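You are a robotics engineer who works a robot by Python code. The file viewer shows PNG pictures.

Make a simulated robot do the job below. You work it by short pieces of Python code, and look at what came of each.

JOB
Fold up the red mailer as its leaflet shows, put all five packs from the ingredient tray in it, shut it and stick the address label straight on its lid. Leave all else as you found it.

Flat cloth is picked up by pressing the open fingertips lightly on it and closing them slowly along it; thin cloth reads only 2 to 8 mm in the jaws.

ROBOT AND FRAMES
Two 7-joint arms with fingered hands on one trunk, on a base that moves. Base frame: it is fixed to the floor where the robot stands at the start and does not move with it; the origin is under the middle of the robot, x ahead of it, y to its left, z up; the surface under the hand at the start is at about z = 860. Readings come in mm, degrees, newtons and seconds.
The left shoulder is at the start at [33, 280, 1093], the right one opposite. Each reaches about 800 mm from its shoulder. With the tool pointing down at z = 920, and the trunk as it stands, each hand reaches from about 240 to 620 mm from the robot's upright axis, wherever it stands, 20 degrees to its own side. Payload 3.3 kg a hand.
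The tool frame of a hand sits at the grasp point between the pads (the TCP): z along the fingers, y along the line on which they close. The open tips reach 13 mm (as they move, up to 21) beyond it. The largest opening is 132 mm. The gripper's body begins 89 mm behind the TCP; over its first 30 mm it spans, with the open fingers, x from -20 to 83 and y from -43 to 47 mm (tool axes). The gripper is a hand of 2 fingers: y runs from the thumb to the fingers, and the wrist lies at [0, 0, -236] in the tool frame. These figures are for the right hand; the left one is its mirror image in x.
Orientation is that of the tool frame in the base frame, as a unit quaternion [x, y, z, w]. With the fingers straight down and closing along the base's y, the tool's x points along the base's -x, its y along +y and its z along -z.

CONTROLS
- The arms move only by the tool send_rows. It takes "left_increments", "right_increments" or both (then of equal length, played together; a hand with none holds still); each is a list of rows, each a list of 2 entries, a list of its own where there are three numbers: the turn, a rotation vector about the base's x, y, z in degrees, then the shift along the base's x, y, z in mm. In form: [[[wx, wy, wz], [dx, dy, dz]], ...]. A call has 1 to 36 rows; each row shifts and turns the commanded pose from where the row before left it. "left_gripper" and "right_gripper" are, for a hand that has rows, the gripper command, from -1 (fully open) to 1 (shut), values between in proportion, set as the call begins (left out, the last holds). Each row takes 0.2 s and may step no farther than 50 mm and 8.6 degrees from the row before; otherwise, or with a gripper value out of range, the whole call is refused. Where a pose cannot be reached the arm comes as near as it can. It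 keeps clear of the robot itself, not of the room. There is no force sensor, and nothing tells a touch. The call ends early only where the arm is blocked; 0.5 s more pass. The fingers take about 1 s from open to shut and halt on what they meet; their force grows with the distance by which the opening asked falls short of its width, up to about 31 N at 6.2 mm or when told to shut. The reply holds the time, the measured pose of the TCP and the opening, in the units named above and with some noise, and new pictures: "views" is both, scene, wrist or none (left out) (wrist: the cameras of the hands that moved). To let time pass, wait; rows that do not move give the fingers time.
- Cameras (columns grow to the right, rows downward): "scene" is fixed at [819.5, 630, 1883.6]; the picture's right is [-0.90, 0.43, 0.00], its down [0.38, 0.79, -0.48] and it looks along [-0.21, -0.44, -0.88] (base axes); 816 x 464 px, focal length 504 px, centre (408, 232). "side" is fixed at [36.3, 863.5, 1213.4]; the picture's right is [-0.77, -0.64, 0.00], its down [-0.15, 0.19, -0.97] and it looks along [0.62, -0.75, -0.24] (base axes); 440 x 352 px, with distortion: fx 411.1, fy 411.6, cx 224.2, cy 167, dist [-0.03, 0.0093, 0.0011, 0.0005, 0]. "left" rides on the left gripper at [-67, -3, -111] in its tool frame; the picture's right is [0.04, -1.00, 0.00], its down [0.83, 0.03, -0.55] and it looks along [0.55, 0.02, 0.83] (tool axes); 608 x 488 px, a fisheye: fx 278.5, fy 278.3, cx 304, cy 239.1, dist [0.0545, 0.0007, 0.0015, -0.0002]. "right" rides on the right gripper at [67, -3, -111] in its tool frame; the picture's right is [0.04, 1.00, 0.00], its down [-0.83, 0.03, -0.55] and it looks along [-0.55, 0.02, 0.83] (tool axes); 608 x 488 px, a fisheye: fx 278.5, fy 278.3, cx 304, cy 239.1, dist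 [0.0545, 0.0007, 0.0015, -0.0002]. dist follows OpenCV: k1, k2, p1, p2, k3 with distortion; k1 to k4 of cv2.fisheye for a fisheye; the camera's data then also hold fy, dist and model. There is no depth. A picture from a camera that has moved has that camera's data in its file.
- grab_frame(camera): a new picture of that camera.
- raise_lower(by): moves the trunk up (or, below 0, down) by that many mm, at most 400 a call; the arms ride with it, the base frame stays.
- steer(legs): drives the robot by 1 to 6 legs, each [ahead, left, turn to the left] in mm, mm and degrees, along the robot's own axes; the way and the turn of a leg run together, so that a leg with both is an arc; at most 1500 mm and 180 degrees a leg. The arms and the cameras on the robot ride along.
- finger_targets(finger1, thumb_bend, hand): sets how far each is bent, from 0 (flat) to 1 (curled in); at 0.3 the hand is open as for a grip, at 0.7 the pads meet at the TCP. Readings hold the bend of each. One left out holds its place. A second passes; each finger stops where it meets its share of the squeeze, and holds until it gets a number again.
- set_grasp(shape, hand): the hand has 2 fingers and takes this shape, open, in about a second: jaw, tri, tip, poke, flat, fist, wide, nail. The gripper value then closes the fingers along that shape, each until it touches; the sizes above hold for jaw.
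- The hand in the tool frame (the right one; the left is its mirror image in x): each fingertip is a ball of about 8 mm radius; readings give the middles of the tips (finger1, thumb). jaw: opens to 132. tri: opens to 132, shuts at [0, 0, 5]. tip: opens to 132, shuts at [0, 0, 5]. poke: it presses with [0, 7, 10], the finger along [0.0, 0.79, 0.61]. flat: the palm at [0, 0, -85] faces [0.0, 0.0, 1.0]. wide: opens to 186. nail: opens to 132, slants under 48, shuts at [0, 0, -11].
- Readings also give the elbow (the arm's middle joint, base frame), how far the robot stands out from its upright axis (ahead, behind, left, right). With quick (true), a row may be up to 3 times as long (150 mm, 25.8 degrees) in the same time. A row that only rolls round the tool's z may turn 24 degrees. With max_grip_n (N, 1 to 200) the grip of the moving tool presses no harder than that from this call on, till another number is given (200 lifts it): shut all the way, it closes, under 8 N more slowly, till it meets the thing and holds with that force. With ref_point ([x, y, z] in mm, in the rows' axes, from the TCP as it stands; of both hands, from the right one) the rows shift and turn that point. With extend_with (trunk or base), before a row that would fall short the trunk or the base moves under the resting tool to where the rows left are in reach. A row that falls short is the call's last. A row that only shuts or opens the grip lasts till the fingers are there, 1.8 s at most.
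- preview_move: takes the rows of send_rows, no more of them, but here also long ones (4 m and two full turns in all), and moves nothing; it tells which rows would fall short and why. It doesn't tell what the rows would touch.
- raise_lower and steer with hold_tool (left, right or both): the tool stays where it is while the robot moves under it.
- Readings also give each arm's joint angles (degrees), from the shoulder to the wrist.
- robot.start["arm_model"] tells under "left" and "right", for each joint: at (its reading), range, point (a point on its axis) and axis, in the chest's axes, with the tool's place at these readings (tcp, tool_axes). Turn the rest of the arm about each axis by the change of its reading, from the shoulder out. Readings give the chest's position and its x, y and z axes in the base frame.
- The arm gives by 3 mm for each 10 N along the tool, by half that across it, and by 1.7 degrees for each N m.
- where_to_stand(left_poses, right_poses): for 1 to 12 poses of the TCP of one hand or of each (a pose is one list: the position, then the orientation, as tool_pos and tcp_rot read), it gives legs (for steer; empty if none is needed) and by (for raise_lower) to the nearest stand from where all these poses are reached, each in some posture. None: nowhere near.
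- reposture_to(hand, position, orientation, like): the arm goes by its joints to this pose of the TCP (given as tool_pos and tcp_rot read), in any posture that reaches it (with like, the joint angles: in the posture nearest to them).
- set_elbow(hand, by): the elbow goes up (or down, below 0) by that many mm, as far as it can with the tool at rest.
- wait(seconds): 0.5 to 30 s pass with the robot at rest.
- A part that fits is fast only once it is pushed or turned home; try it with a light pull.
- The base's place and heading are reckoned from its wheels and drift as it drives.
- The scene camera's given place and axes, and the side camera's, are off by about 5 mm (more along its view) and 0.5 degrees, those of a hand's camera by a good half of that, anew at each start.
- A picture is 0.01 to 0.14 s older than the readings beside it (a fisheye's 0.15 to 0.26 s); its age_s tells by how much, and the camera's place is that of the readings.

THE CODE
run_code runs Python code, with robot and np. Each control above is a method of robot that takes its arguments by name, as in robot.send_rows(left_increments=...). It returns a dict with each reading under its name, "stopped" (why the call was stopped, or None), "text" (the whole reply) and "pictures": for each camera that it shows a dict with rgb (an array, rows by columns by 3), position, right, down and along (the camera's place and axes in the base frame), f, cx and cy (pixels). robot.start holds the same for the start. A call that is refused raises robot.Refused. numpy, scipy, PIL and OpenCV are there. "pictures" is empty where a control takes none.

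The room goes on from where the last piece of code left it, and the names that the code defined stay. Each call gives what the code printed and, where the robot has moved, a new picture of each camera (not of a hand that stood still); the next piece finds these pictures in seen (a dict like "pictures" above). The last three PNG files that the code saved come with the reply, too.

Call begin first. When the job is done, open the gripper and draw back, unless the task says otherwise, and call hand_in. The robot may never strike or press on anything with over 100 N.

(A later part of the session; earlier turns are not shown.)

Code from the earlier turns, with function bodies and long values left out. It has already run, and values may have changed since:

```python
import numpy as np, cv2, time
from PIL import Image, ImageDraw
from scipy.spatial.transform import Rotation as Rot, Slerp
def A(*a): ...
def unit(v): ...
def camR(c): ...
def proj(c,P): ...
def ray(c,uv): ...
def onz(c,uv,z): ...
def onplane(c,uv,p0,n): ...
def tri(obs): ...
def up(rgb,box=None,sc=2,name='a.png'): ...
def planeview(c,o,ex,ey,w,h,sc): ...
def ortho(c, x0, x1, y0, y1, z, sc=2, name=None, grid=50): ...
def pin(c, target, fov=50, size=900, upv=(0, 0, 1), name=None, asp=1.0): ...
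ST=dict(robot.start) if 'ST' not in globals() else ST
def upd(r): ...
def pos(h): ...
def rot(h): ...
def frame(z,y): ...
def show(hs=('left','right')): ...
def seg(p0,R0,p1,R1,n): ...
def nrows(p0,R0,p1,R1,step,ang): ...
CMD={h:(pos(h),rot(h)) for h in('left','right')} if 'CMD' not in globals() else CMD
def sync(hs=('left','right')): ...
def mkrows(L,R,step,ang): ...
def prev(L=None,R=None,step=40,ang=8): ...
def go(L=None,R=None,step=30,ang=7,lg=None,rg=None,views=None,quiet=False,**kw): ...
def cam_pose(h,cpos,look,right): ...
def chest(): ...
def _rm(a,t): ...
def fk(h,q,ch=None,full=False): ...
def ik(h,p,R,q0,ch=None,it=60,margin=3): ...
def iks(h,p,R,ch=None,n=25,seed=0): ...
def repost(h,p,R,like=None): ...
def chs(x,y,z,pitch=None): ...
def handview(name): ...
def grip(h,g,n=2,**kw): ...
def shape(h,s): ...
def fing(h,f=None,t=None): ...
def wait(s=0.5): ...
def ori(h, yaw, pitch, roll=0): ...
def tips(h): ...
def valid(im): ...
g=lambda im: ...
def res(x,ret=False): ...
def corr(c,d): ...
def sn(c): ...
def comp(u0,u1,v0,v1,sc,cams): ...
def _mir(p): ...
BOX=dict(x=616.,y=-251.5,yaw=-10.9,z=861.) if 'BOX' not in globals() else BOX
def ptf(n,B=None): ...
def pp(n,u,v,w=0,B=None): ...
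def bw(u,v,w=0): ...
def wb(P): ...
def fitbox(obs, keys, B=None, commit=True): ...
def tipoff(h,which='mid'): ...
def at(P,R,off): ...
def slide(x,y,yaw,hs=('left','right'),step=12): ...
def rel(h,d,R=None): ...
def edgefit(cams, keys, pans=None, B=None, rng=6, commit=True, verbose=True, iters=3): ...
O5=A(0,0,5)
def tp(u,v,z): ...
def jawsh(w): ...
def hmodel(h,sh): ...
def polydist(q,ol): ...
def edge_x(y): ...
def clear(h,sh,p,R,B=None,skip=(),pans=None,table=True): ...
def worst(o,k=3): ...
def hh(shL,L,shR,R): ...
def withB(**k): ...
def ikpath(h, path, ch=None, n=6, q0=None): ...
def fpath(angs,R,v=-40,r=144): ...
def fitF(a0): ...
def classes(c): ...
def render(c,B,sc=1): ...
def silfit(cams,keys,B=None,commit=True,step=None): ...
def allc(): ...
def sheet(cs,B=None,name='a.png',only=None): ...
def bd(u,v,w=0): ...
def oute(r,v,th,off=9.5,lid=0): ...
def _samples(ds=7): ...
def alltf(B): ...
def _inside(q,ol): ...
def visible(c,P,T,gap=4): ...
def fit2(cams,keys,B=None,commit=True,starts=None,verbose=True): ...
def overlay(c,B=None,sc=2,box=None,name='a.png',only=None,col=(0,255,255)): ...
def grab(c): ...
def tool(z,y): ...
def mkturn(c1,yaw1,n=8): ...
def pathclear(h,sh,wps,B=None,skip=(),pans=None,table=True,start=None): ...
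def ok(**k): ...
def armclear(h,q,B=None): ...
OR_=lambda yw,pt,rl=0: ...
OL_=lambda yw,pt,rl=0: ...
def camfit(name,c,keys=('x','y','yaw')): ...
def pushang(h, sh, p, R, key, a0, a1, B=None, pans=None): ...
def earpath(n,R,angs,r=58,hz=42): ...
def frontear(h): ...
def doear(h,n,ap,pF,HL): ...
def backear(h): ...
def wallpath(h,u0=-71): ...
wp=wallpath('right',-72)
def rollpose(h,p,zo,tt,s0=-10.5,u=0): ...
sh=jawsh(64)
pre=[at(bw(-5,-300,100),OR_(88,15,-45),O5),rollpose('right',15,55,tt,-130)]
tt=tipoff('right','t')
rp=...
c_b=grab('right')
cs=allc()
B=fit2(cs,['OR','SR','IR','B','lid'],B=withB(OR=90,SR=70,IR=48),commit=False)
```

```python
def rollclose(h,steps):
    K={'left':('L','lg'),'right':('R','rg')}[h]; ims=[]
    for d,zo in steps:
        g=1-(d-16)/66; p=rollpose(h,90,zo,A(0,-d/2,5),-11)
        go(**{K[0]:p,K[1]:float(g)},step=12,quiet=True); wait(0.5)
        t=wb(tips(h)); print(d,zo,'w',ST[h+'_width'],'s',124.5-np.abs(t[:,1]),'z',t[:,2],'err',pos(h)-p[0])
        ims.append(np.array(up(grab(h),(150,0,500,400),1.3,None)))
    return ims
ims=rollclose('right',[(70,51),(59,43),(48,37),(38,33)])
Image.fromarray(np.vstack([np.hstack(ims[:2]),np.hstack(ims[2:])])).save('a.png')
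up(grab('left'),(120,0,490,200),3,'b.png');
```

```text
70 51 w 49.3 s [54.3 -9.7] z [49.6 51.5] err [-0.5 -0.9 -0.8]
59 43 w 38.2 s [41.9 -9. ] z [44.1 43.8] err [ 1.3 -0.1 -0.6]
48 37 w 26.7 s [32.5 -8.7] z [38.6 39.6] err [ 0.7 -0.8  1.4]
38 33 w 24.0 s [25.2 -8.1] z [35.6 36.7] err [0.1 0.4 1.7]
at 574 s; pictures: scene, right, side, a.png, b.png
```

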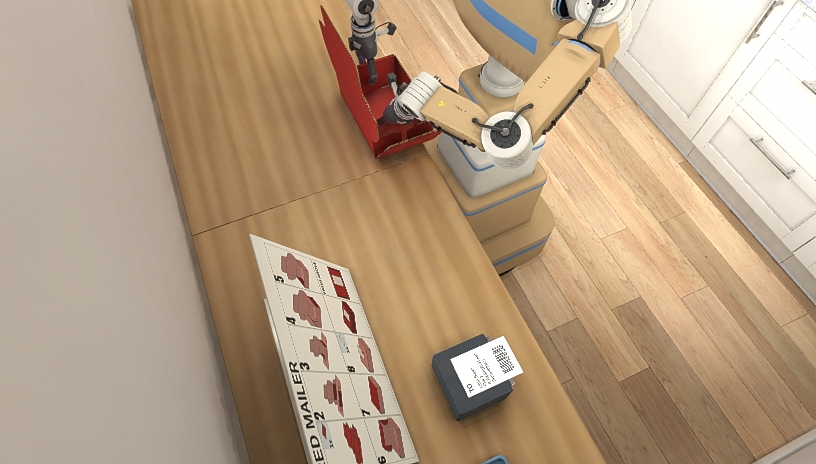

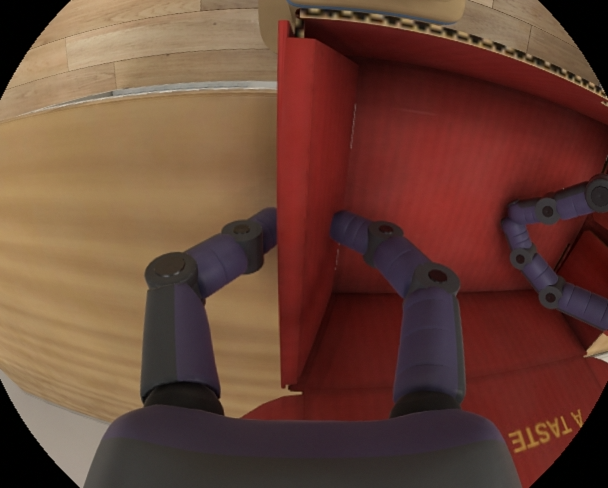

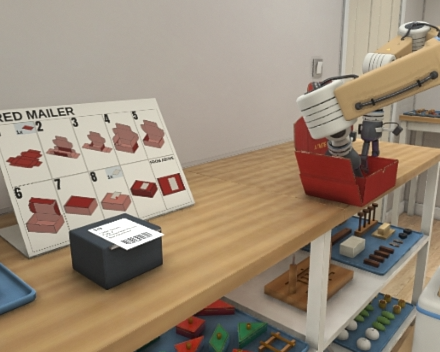

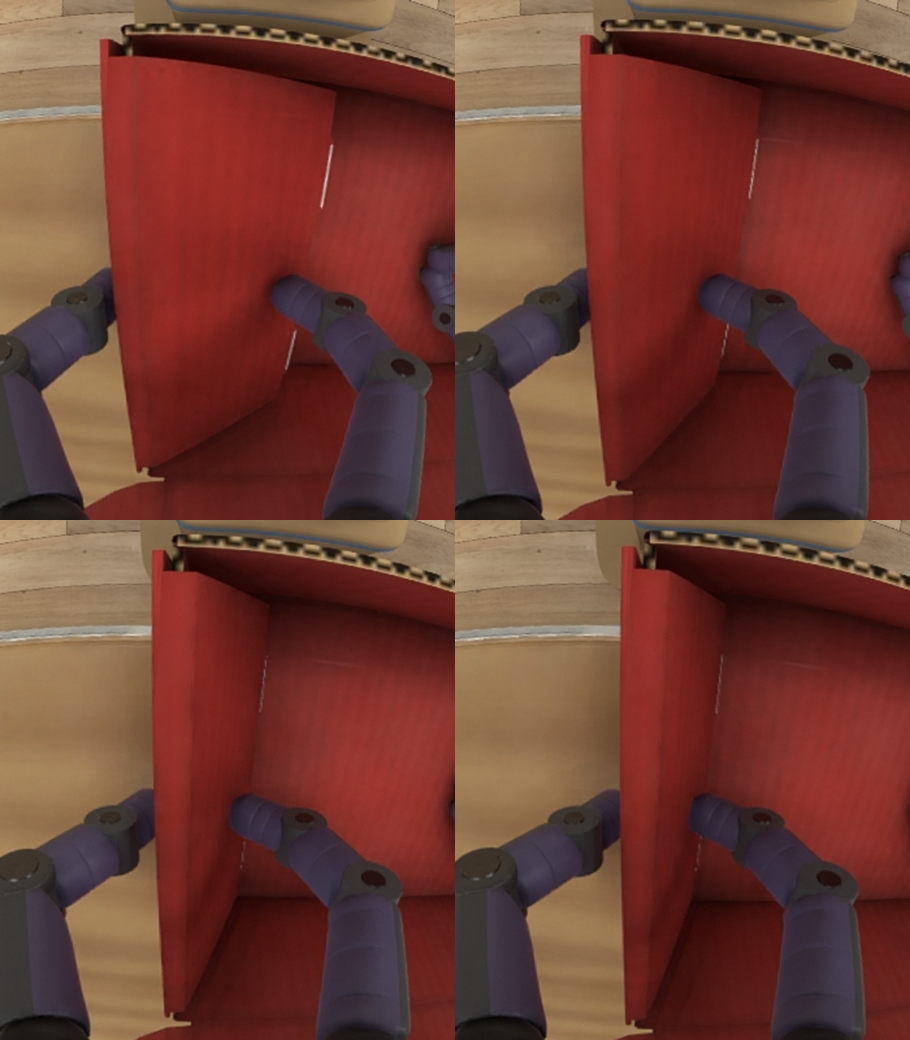

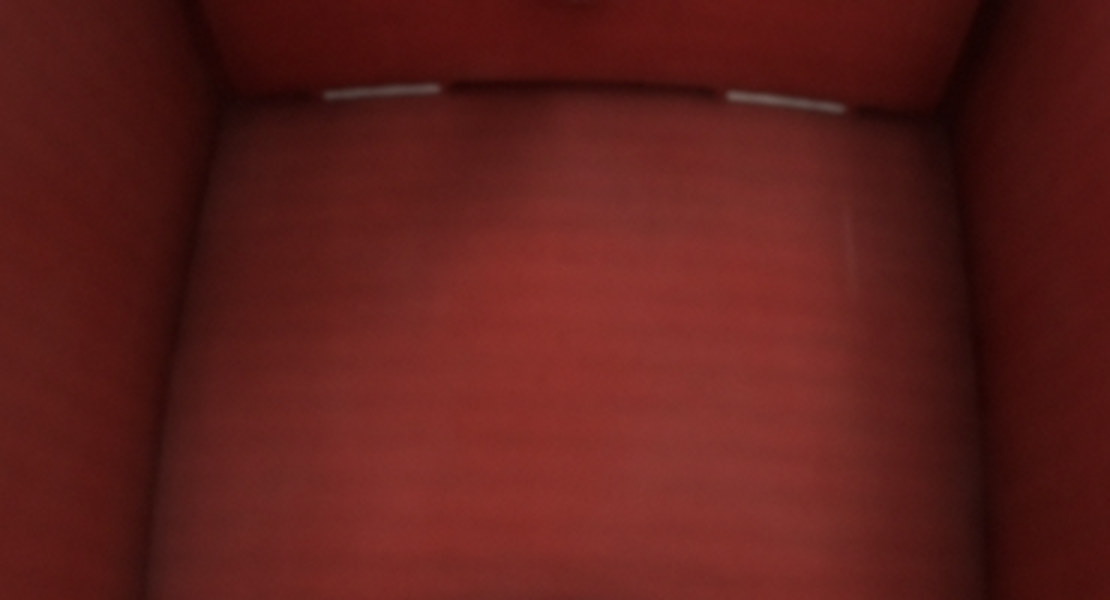

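```python
ims=rollclose('right',[(30,37),(22,37)])
Image.fromarray(np.hstack(ims)).save('a.png')
up(grab('left'),(120,0,490,120),3,'b.png'); print(ST['right_fingertips'])
```

```text
30 37 w 21.9 s [26.  -8.6] z [36.3 37.3] err [ 1.   2.2 -1. ]
22 37 w 21.9 s [ 22.2 -11.7] z [36.9 39. ] err [-0.6  2.4 -0.4]
[[-0.1, 19.8, 4.9], [-0.3, -14.1, 2.5]]
at 577 s; pictures: scene, right, side, a.png, b.png
```

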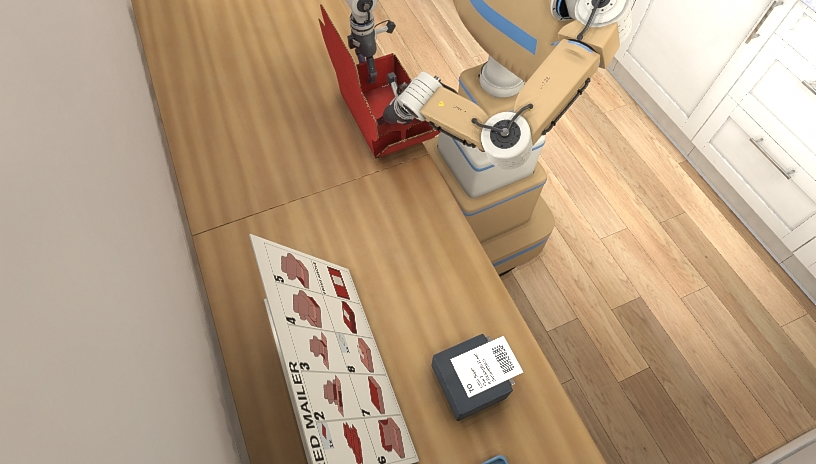

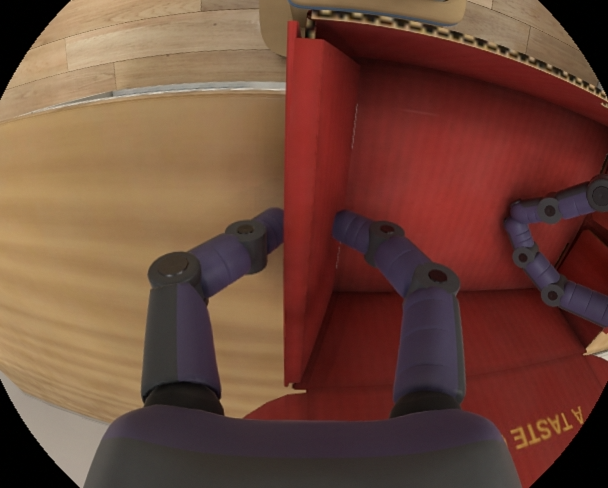

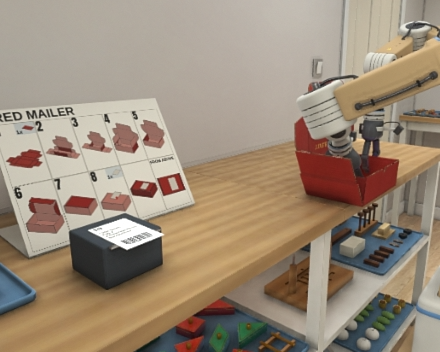

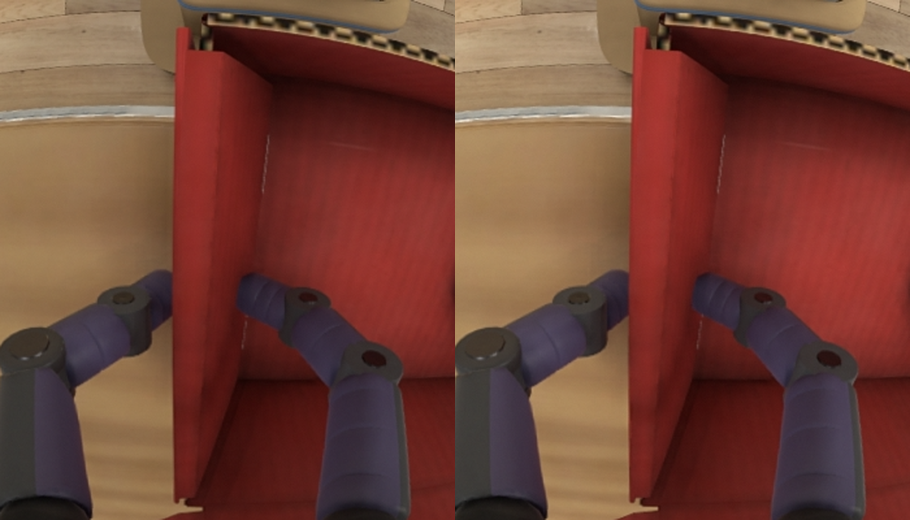

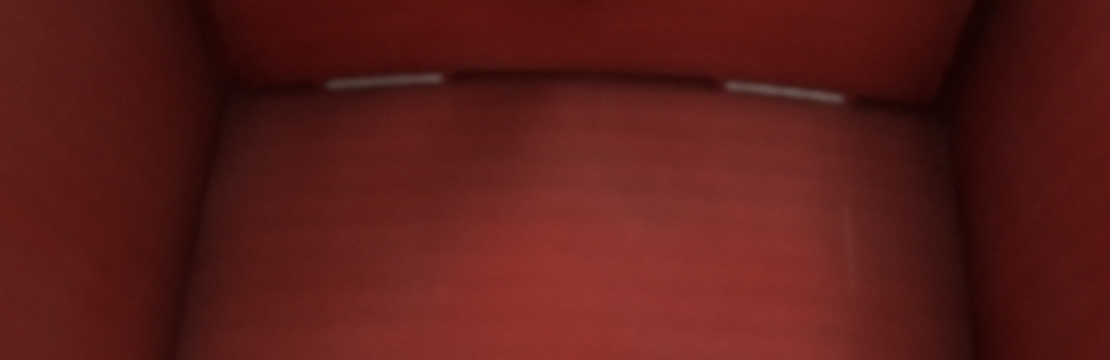

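```python
go(R=rollpose('right',90,36,A(0,-22,5),-11),rg=float(1-30/66),quiet=True); wait(0.6)
go(R=rollpose('right',90,18,A(0,-22,5),-11),step=6,quiet=True); wait(0.5); print(ST['right_width'],wb(tips('right')))
go(R=rollpose('right',90,19,A(0,-16,5),-11),rg=1,max_grip_n=31,quiet=True); wait(1); print(ST['right_width'],wb(tips('right')),pos('right')-CMD['right'][0])
up(grab('left'),(120,0,490,120),3,'b.png'); up(grab('right'),(150,0,500,400),2,'a.png');
```

```text
30.9 [[   0.3  -88.9   16.2]
 [   0.6 -134.9   17.9]]
16.4 [[  -0.2 -113.4   20.8]
 [  -0.1 -132.2   20. ]] [-0.6 -2.9 -1.9]
at 581 s; pictures: scene, right, side, b.png, a.png
```

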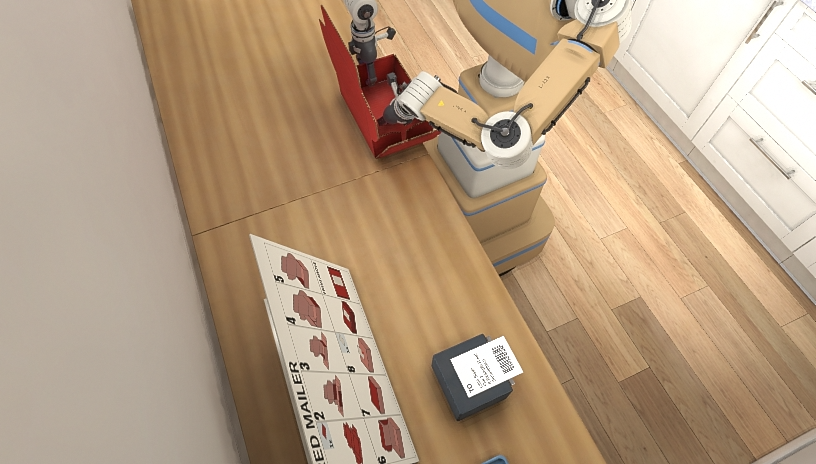

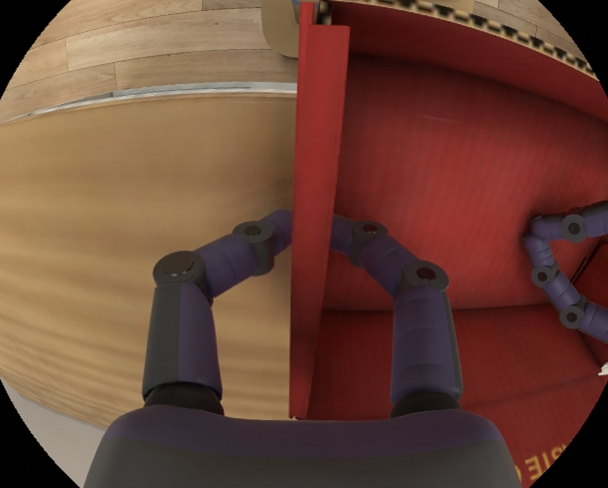

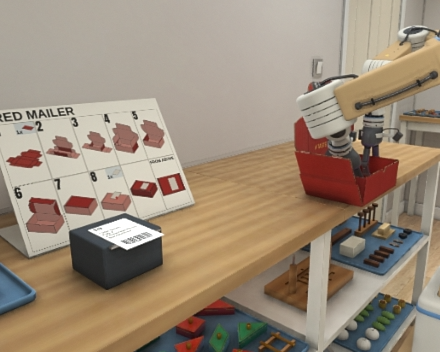

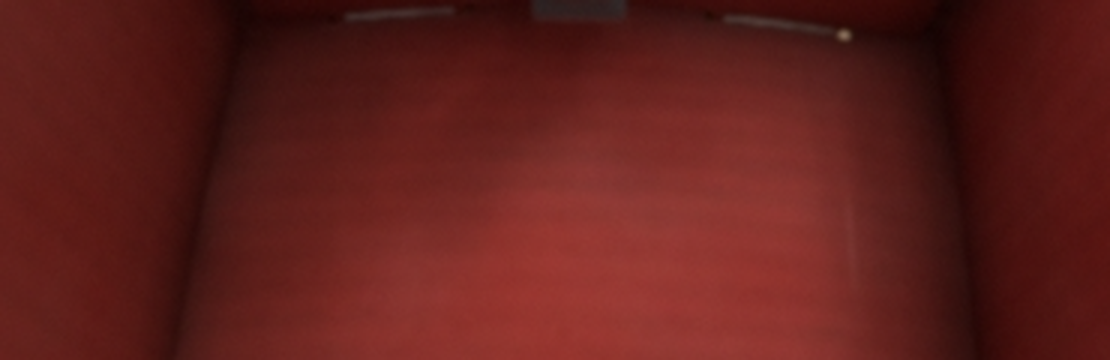

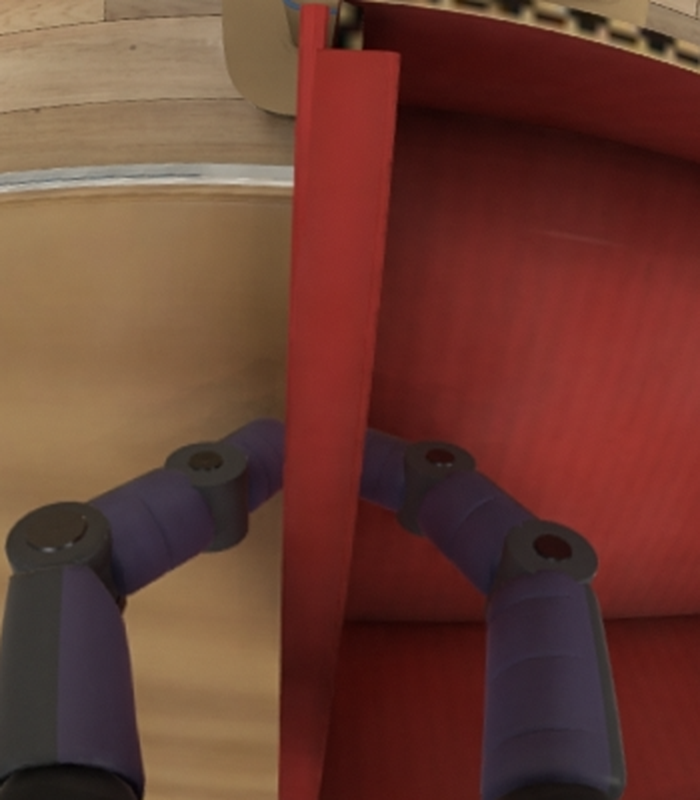

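```python
p0=rollpose('right',90,19,A(0,-13,5),-10)
go(R=p0,rg=float(1-26/66),max_grip_n=15,quiet=True); wait(0.7)
go(R=p0,rg=0.2,quiet=True); wait(1); print(ST['right_width'],wb(tips('right')))
up(grab('left'),(120,0,490,120),3,'b.png')
go(R=rel('right',[0,25,85]),step=12,quiet=True); wait(); up(grab('right'),(100,0,500,400),2.2,'a.png');
```

```text
52.8 [[   0.2  -87.6   19.5]
 [   1.1 -156.4   20.6]]
at 587 s; pictures: scene, right, side, b.png, a.png
```

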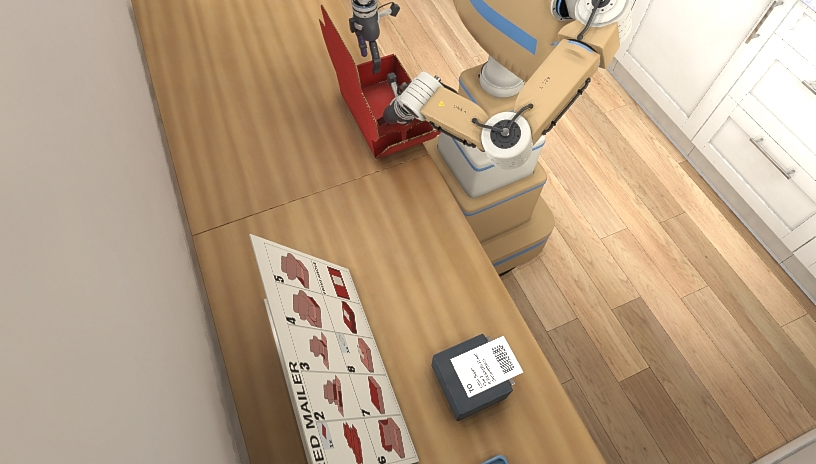

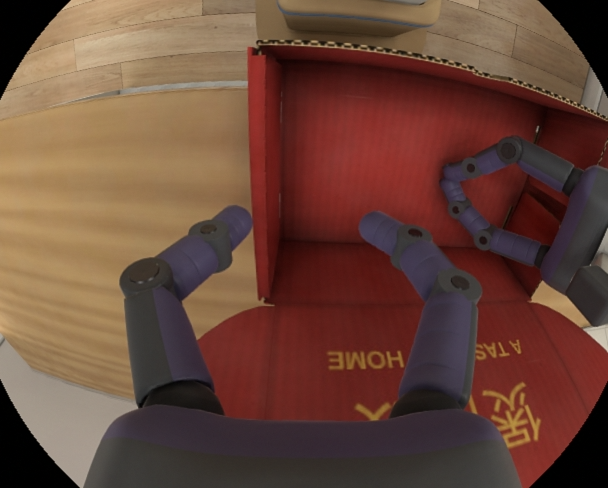

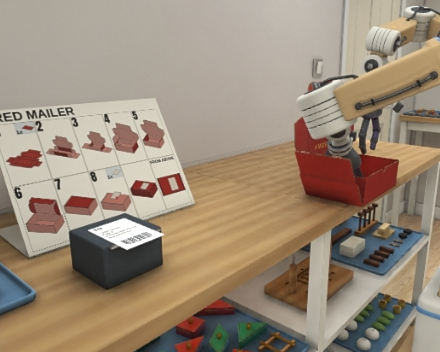

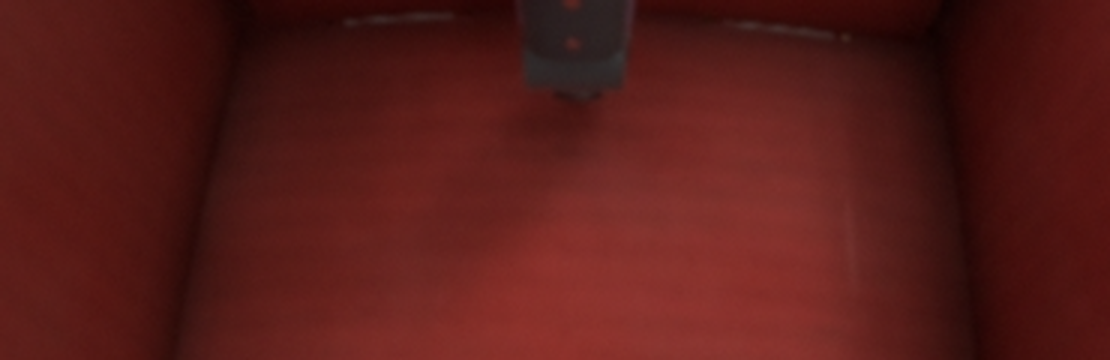

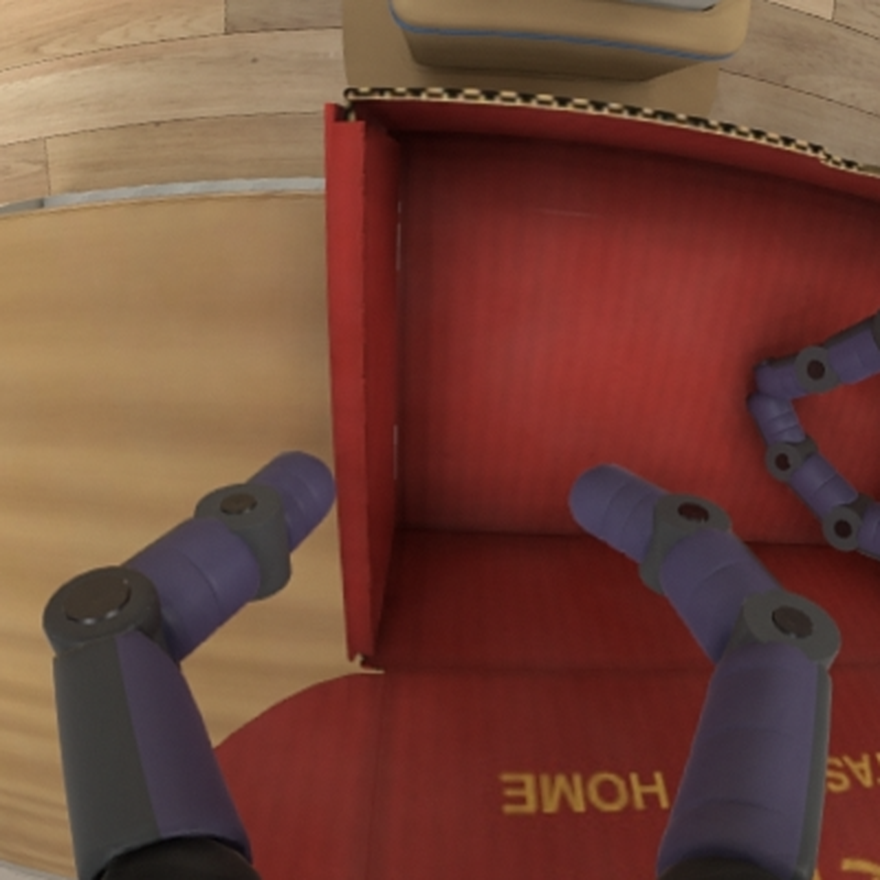

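```python
BOX.update(OR=90,SR=90,IR=90,FR=90,BR=90,B=87,lid=0)
wl=[rel('left',[0,10,110]),at(bw(-10,150,210),OL_(85,45),O5),at(bw(-10,290,190),OL_(85,25),O5),at(bw(-5,320,110),OL_(88,15,-45),O5)]
HR=at(tp(0,-25,868.5),OR_(86,56),O5)
wr=[at(bw(-5,-110,150),OR_(88,65,-45),O5),(HR[0]+A(0,-10,130),HR[1]),(HR[0]+A(0,0,15),HR[1])]
print(pathclear('left','shut',wl),pathclear('right','shut',wr))
if ok(L=wl) and ok(R=wr+[HR]):
    go(L=wl,quiet=True); go(R=wr[0],rg=1,max_grip_n=10,quiet=True); wait(1); go(R=wr[1:],step=25,quiet=True); go(R=HR,step=8,quiet=True)
    go(L=wl[-1],lg=0.03,max_grip_n=15,quiet=True); wait(1); print(ST['left_width'],ST['left_fingertips'])
    cs=allc(); fit2(cs,['x','y','yaw','OL','IL','B','lid','F']); sheet(cs)
```

```text
[(10.1, 'base', 'ftip'), (42.1, 'lid', 'f1'), (54.7, 'IL', 'ttip'), (85.3, 'table', 't1')] [(25.8, 'IR', 'ttip'), (40.0, 'lid', 'f1'), (14.1, 'base', 'ftip')]
64.3 [[-0.4, 40.4, 4.4], [-0.1, -40.3, 5.2]]
{'x': 466.8, 'y': -236.9, 'yaw': -0.7, 'OL': 52.2, 'IL': 15.7, 'B': 88.0, 'lid': -1.9, 'F': 89.8} score [1.19]
at 602 s; pictures: scene, right, left, side, a.png
```

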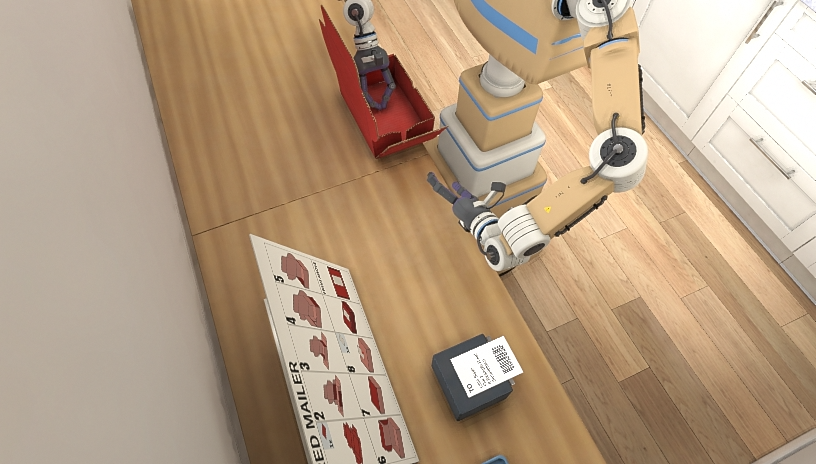

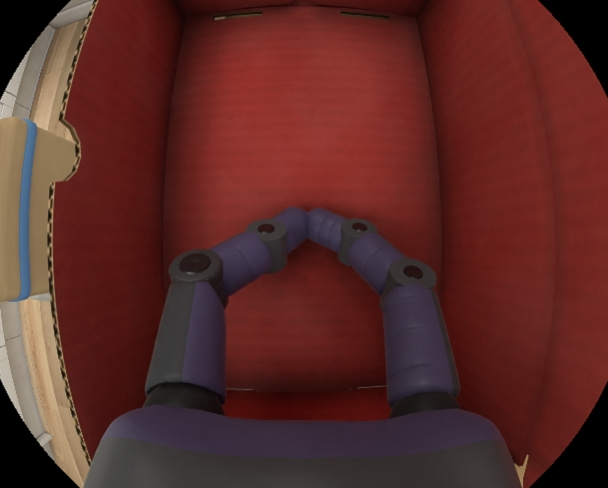

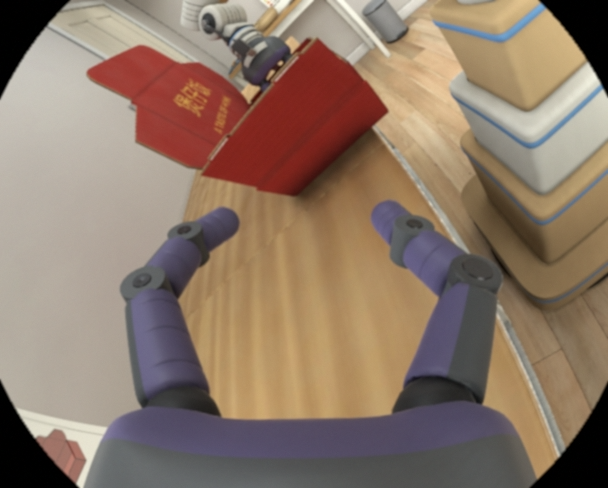

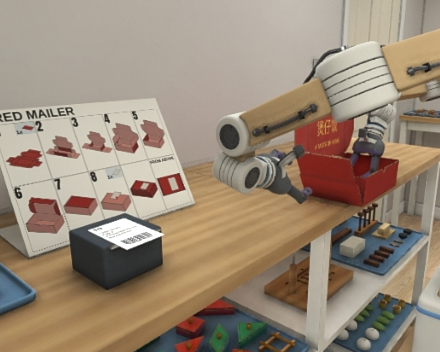

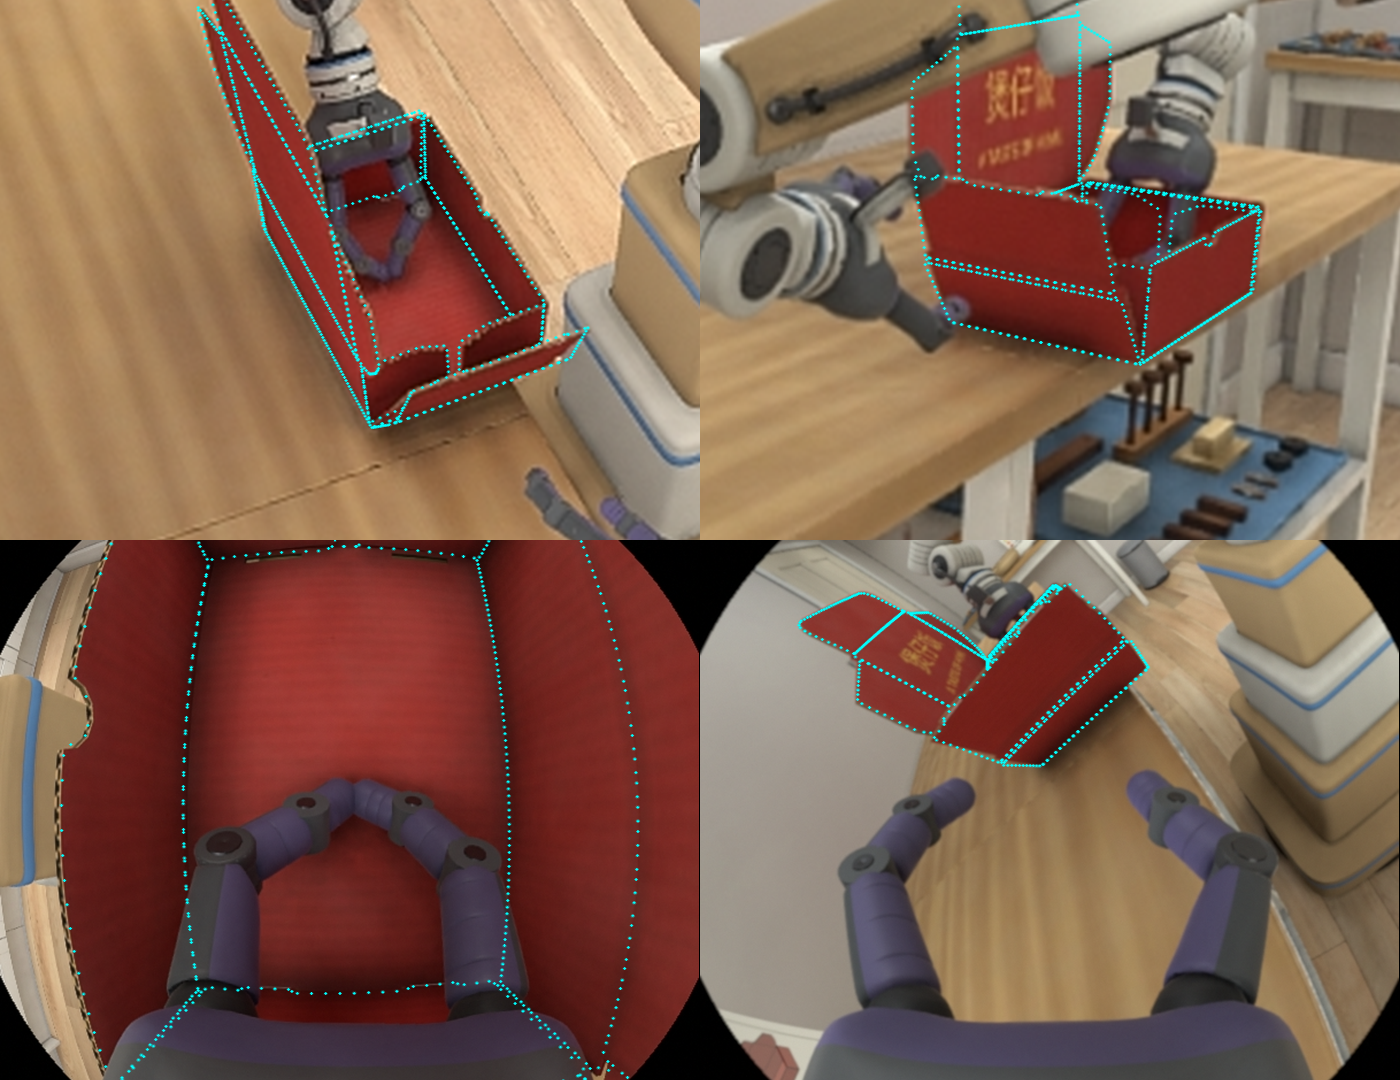

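```python
tt=tipoff('left','t')
rp=[rollpose('left',15,z,tt,s) for s,z in((-135,36),(-100,36),(-70,40),(-40,48))]+[rollpose('left',p,55,tt,-11) for p in(15,30,45,60,75,88)]
print(pathclear('left',sh,rp[:1]))
if ok(L=rp):
    go(L=rp[0],step=20,quiet=True); go(L=rp[1:5],step=7,quiet=True); wait(); c_a=grab('left'); print(pos('left')-CMD['left'][0])
    go(L=rp[5:8],step=7,ang=3,quiet=True); wait(); c_b=grab('left'); print(pos('left')-CMD['left'][0],ST['left_fingertips'])
    Image.fromarray(np.hstack([c_a['rgb'],c_b['rgb']])).save('a.png')
```

```text
[(25.8, 'table', 't1')]
[ 0.2  0.5 -0.7]
[-0.6  1.8  1.5] [[-0.6, 41.2, 4.4], [-0.1, -40.3, 5.2]]
at 613 s; pictures: scene, left, side, a.png
```

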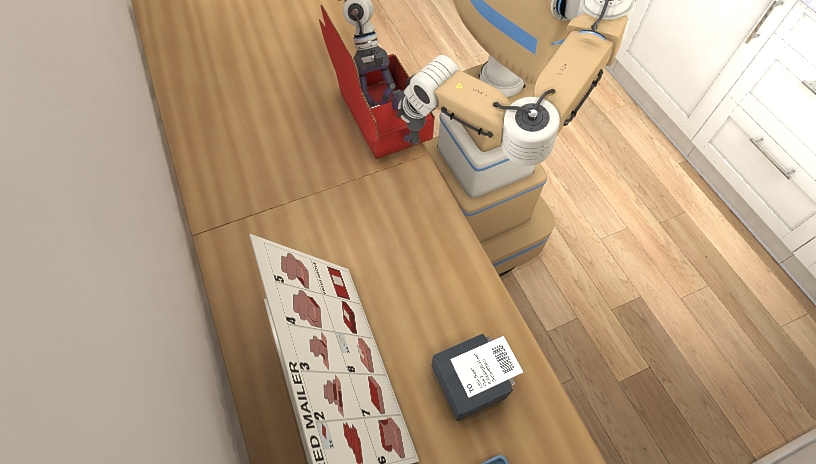

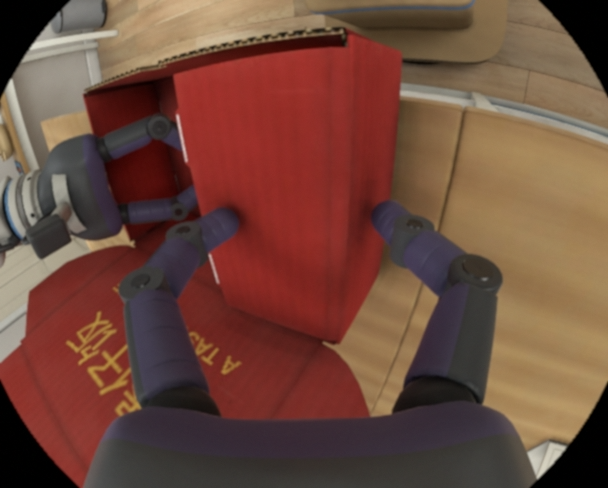

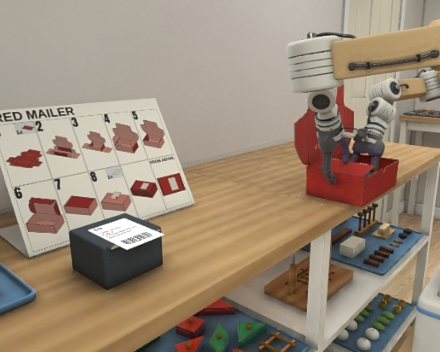

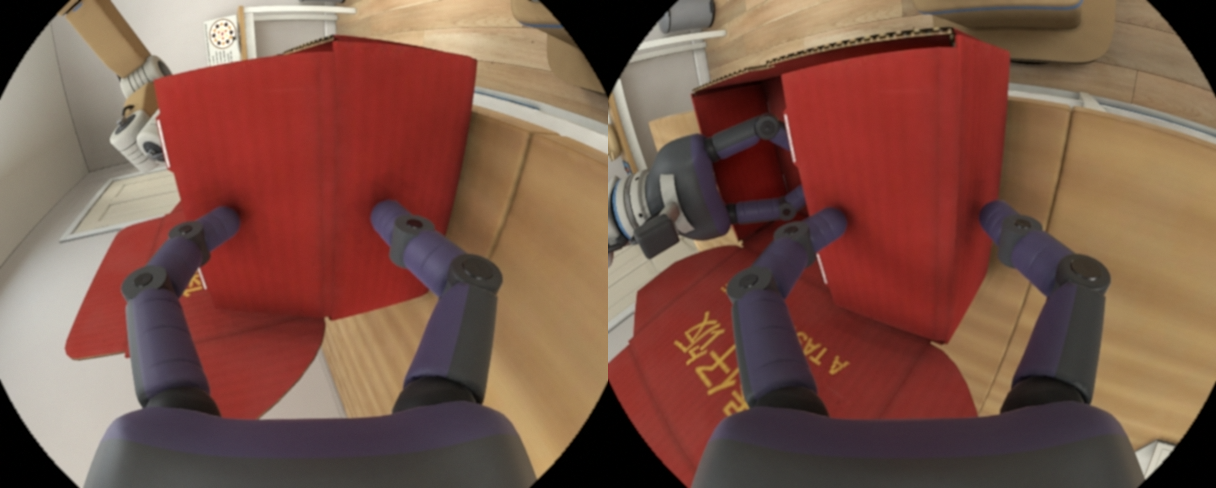

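```python
go(L=rp[8:],step=7,ang=3,quiet=True); wait(0.5)
ims=rollclose('left',[(70,51),(59,43),(49,35)])
go(L=rollpose('left',90,18,A(0,-23,5),-11),step=6,quiet=True); wait(0.5); print(ST['left_width'],wb(tips('left')))
c_a=grab('right')
go(L=rollpose('left',90,19,A(0,-16,5),-11),lg=1,max_grip_n=31,quiet=True); wait(1); print(ST['left_width'],wb(tips('left')),pos('left')-CMD['left'][0])
Image.fromarray(np.vstack([np.array(up(c,(120,0,490,100),3,None)) for c in (c_a,grab('right'))])).save('b.png')
```

```text
70 51 w 43.2 s [51.4 -6.1] z [51.7 50.6] err [ 1.  -0.3 -0.3]
59 43 w 42.1 s [ 46.6 -10.1] z [44.1 44.4] err [-0.7 -1.3  0.9]
49 35 w 29.7 s [34.5 -7.5] z [36.7 36.4] err [-1.7 -1.   0.1]
29.5 [[  0.   88.8  17.5]
 [ -0.6 134.7  17.2]]
left err [-1.   3.4 -2.7] ang 0.1
13.9 [[ -1.6 110.   20.6]
 [ -1.5 128.6  20.6]] [-1.3  3.  -1.5]
at 624 s; pictures: scene, left, side, b.png
```

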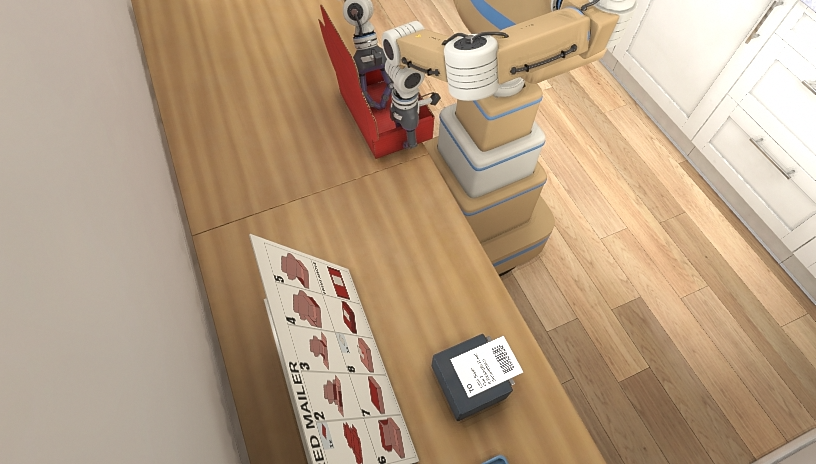

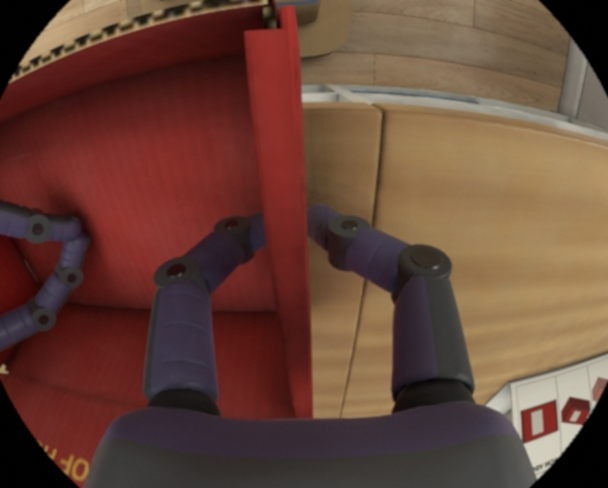

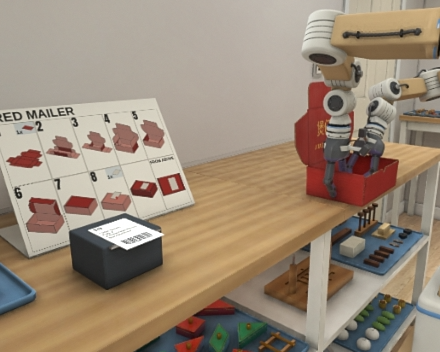

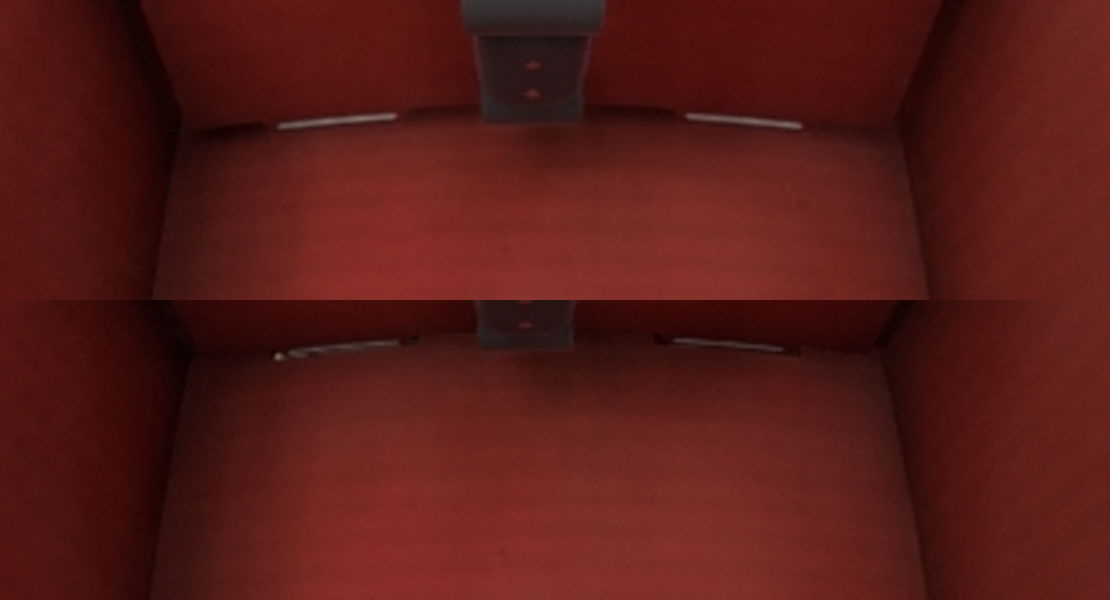

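```python
p0=rollpose('left',90,19,A(0,-13,5),-9)
go(L=p0,lg=float(1-26/66),max_grip_n=15,quiet=True); wait(0.7)
go(L=p0,lg=0.2,quiet=True); wait(1); c_a=grab('right')
go(L=rel('left',[0,0,110]),step=12,quiet=True); wait()
BOX.update(OL=90,SL=90,IL=90,FL=90,BL=90)
go(L=at(bw(-10,170,170),OL_(88,40,0),O5),quiet=True)
go(R=[rel('right',[0,-10,90]),at(bw(-10,-40,110),OR_(88,25,0),O5)],step=20,quiet=True); wait()
cs=allc(); fit2(cs,['x','y','yaw','B','lid','F','OL','OR']); sheet(cs)
Image.fromarray(np.vstack([np.array(up(c_a,(120,0,490,100),3,None)),np.array(up(cs[2],(120,60,490,220),3,None))])).save('b.png')
```

```text
{'x': 467.4, 'y': -235.9, 'yaw': -1.0, 'B': 87.6, 'lid': -0.8, 'F': 89.6, 'OL': 91.1, 'OR': 87.4} score [1.26]
at 637 s; pictures: scene, right, left, side, a.png, b.png
```

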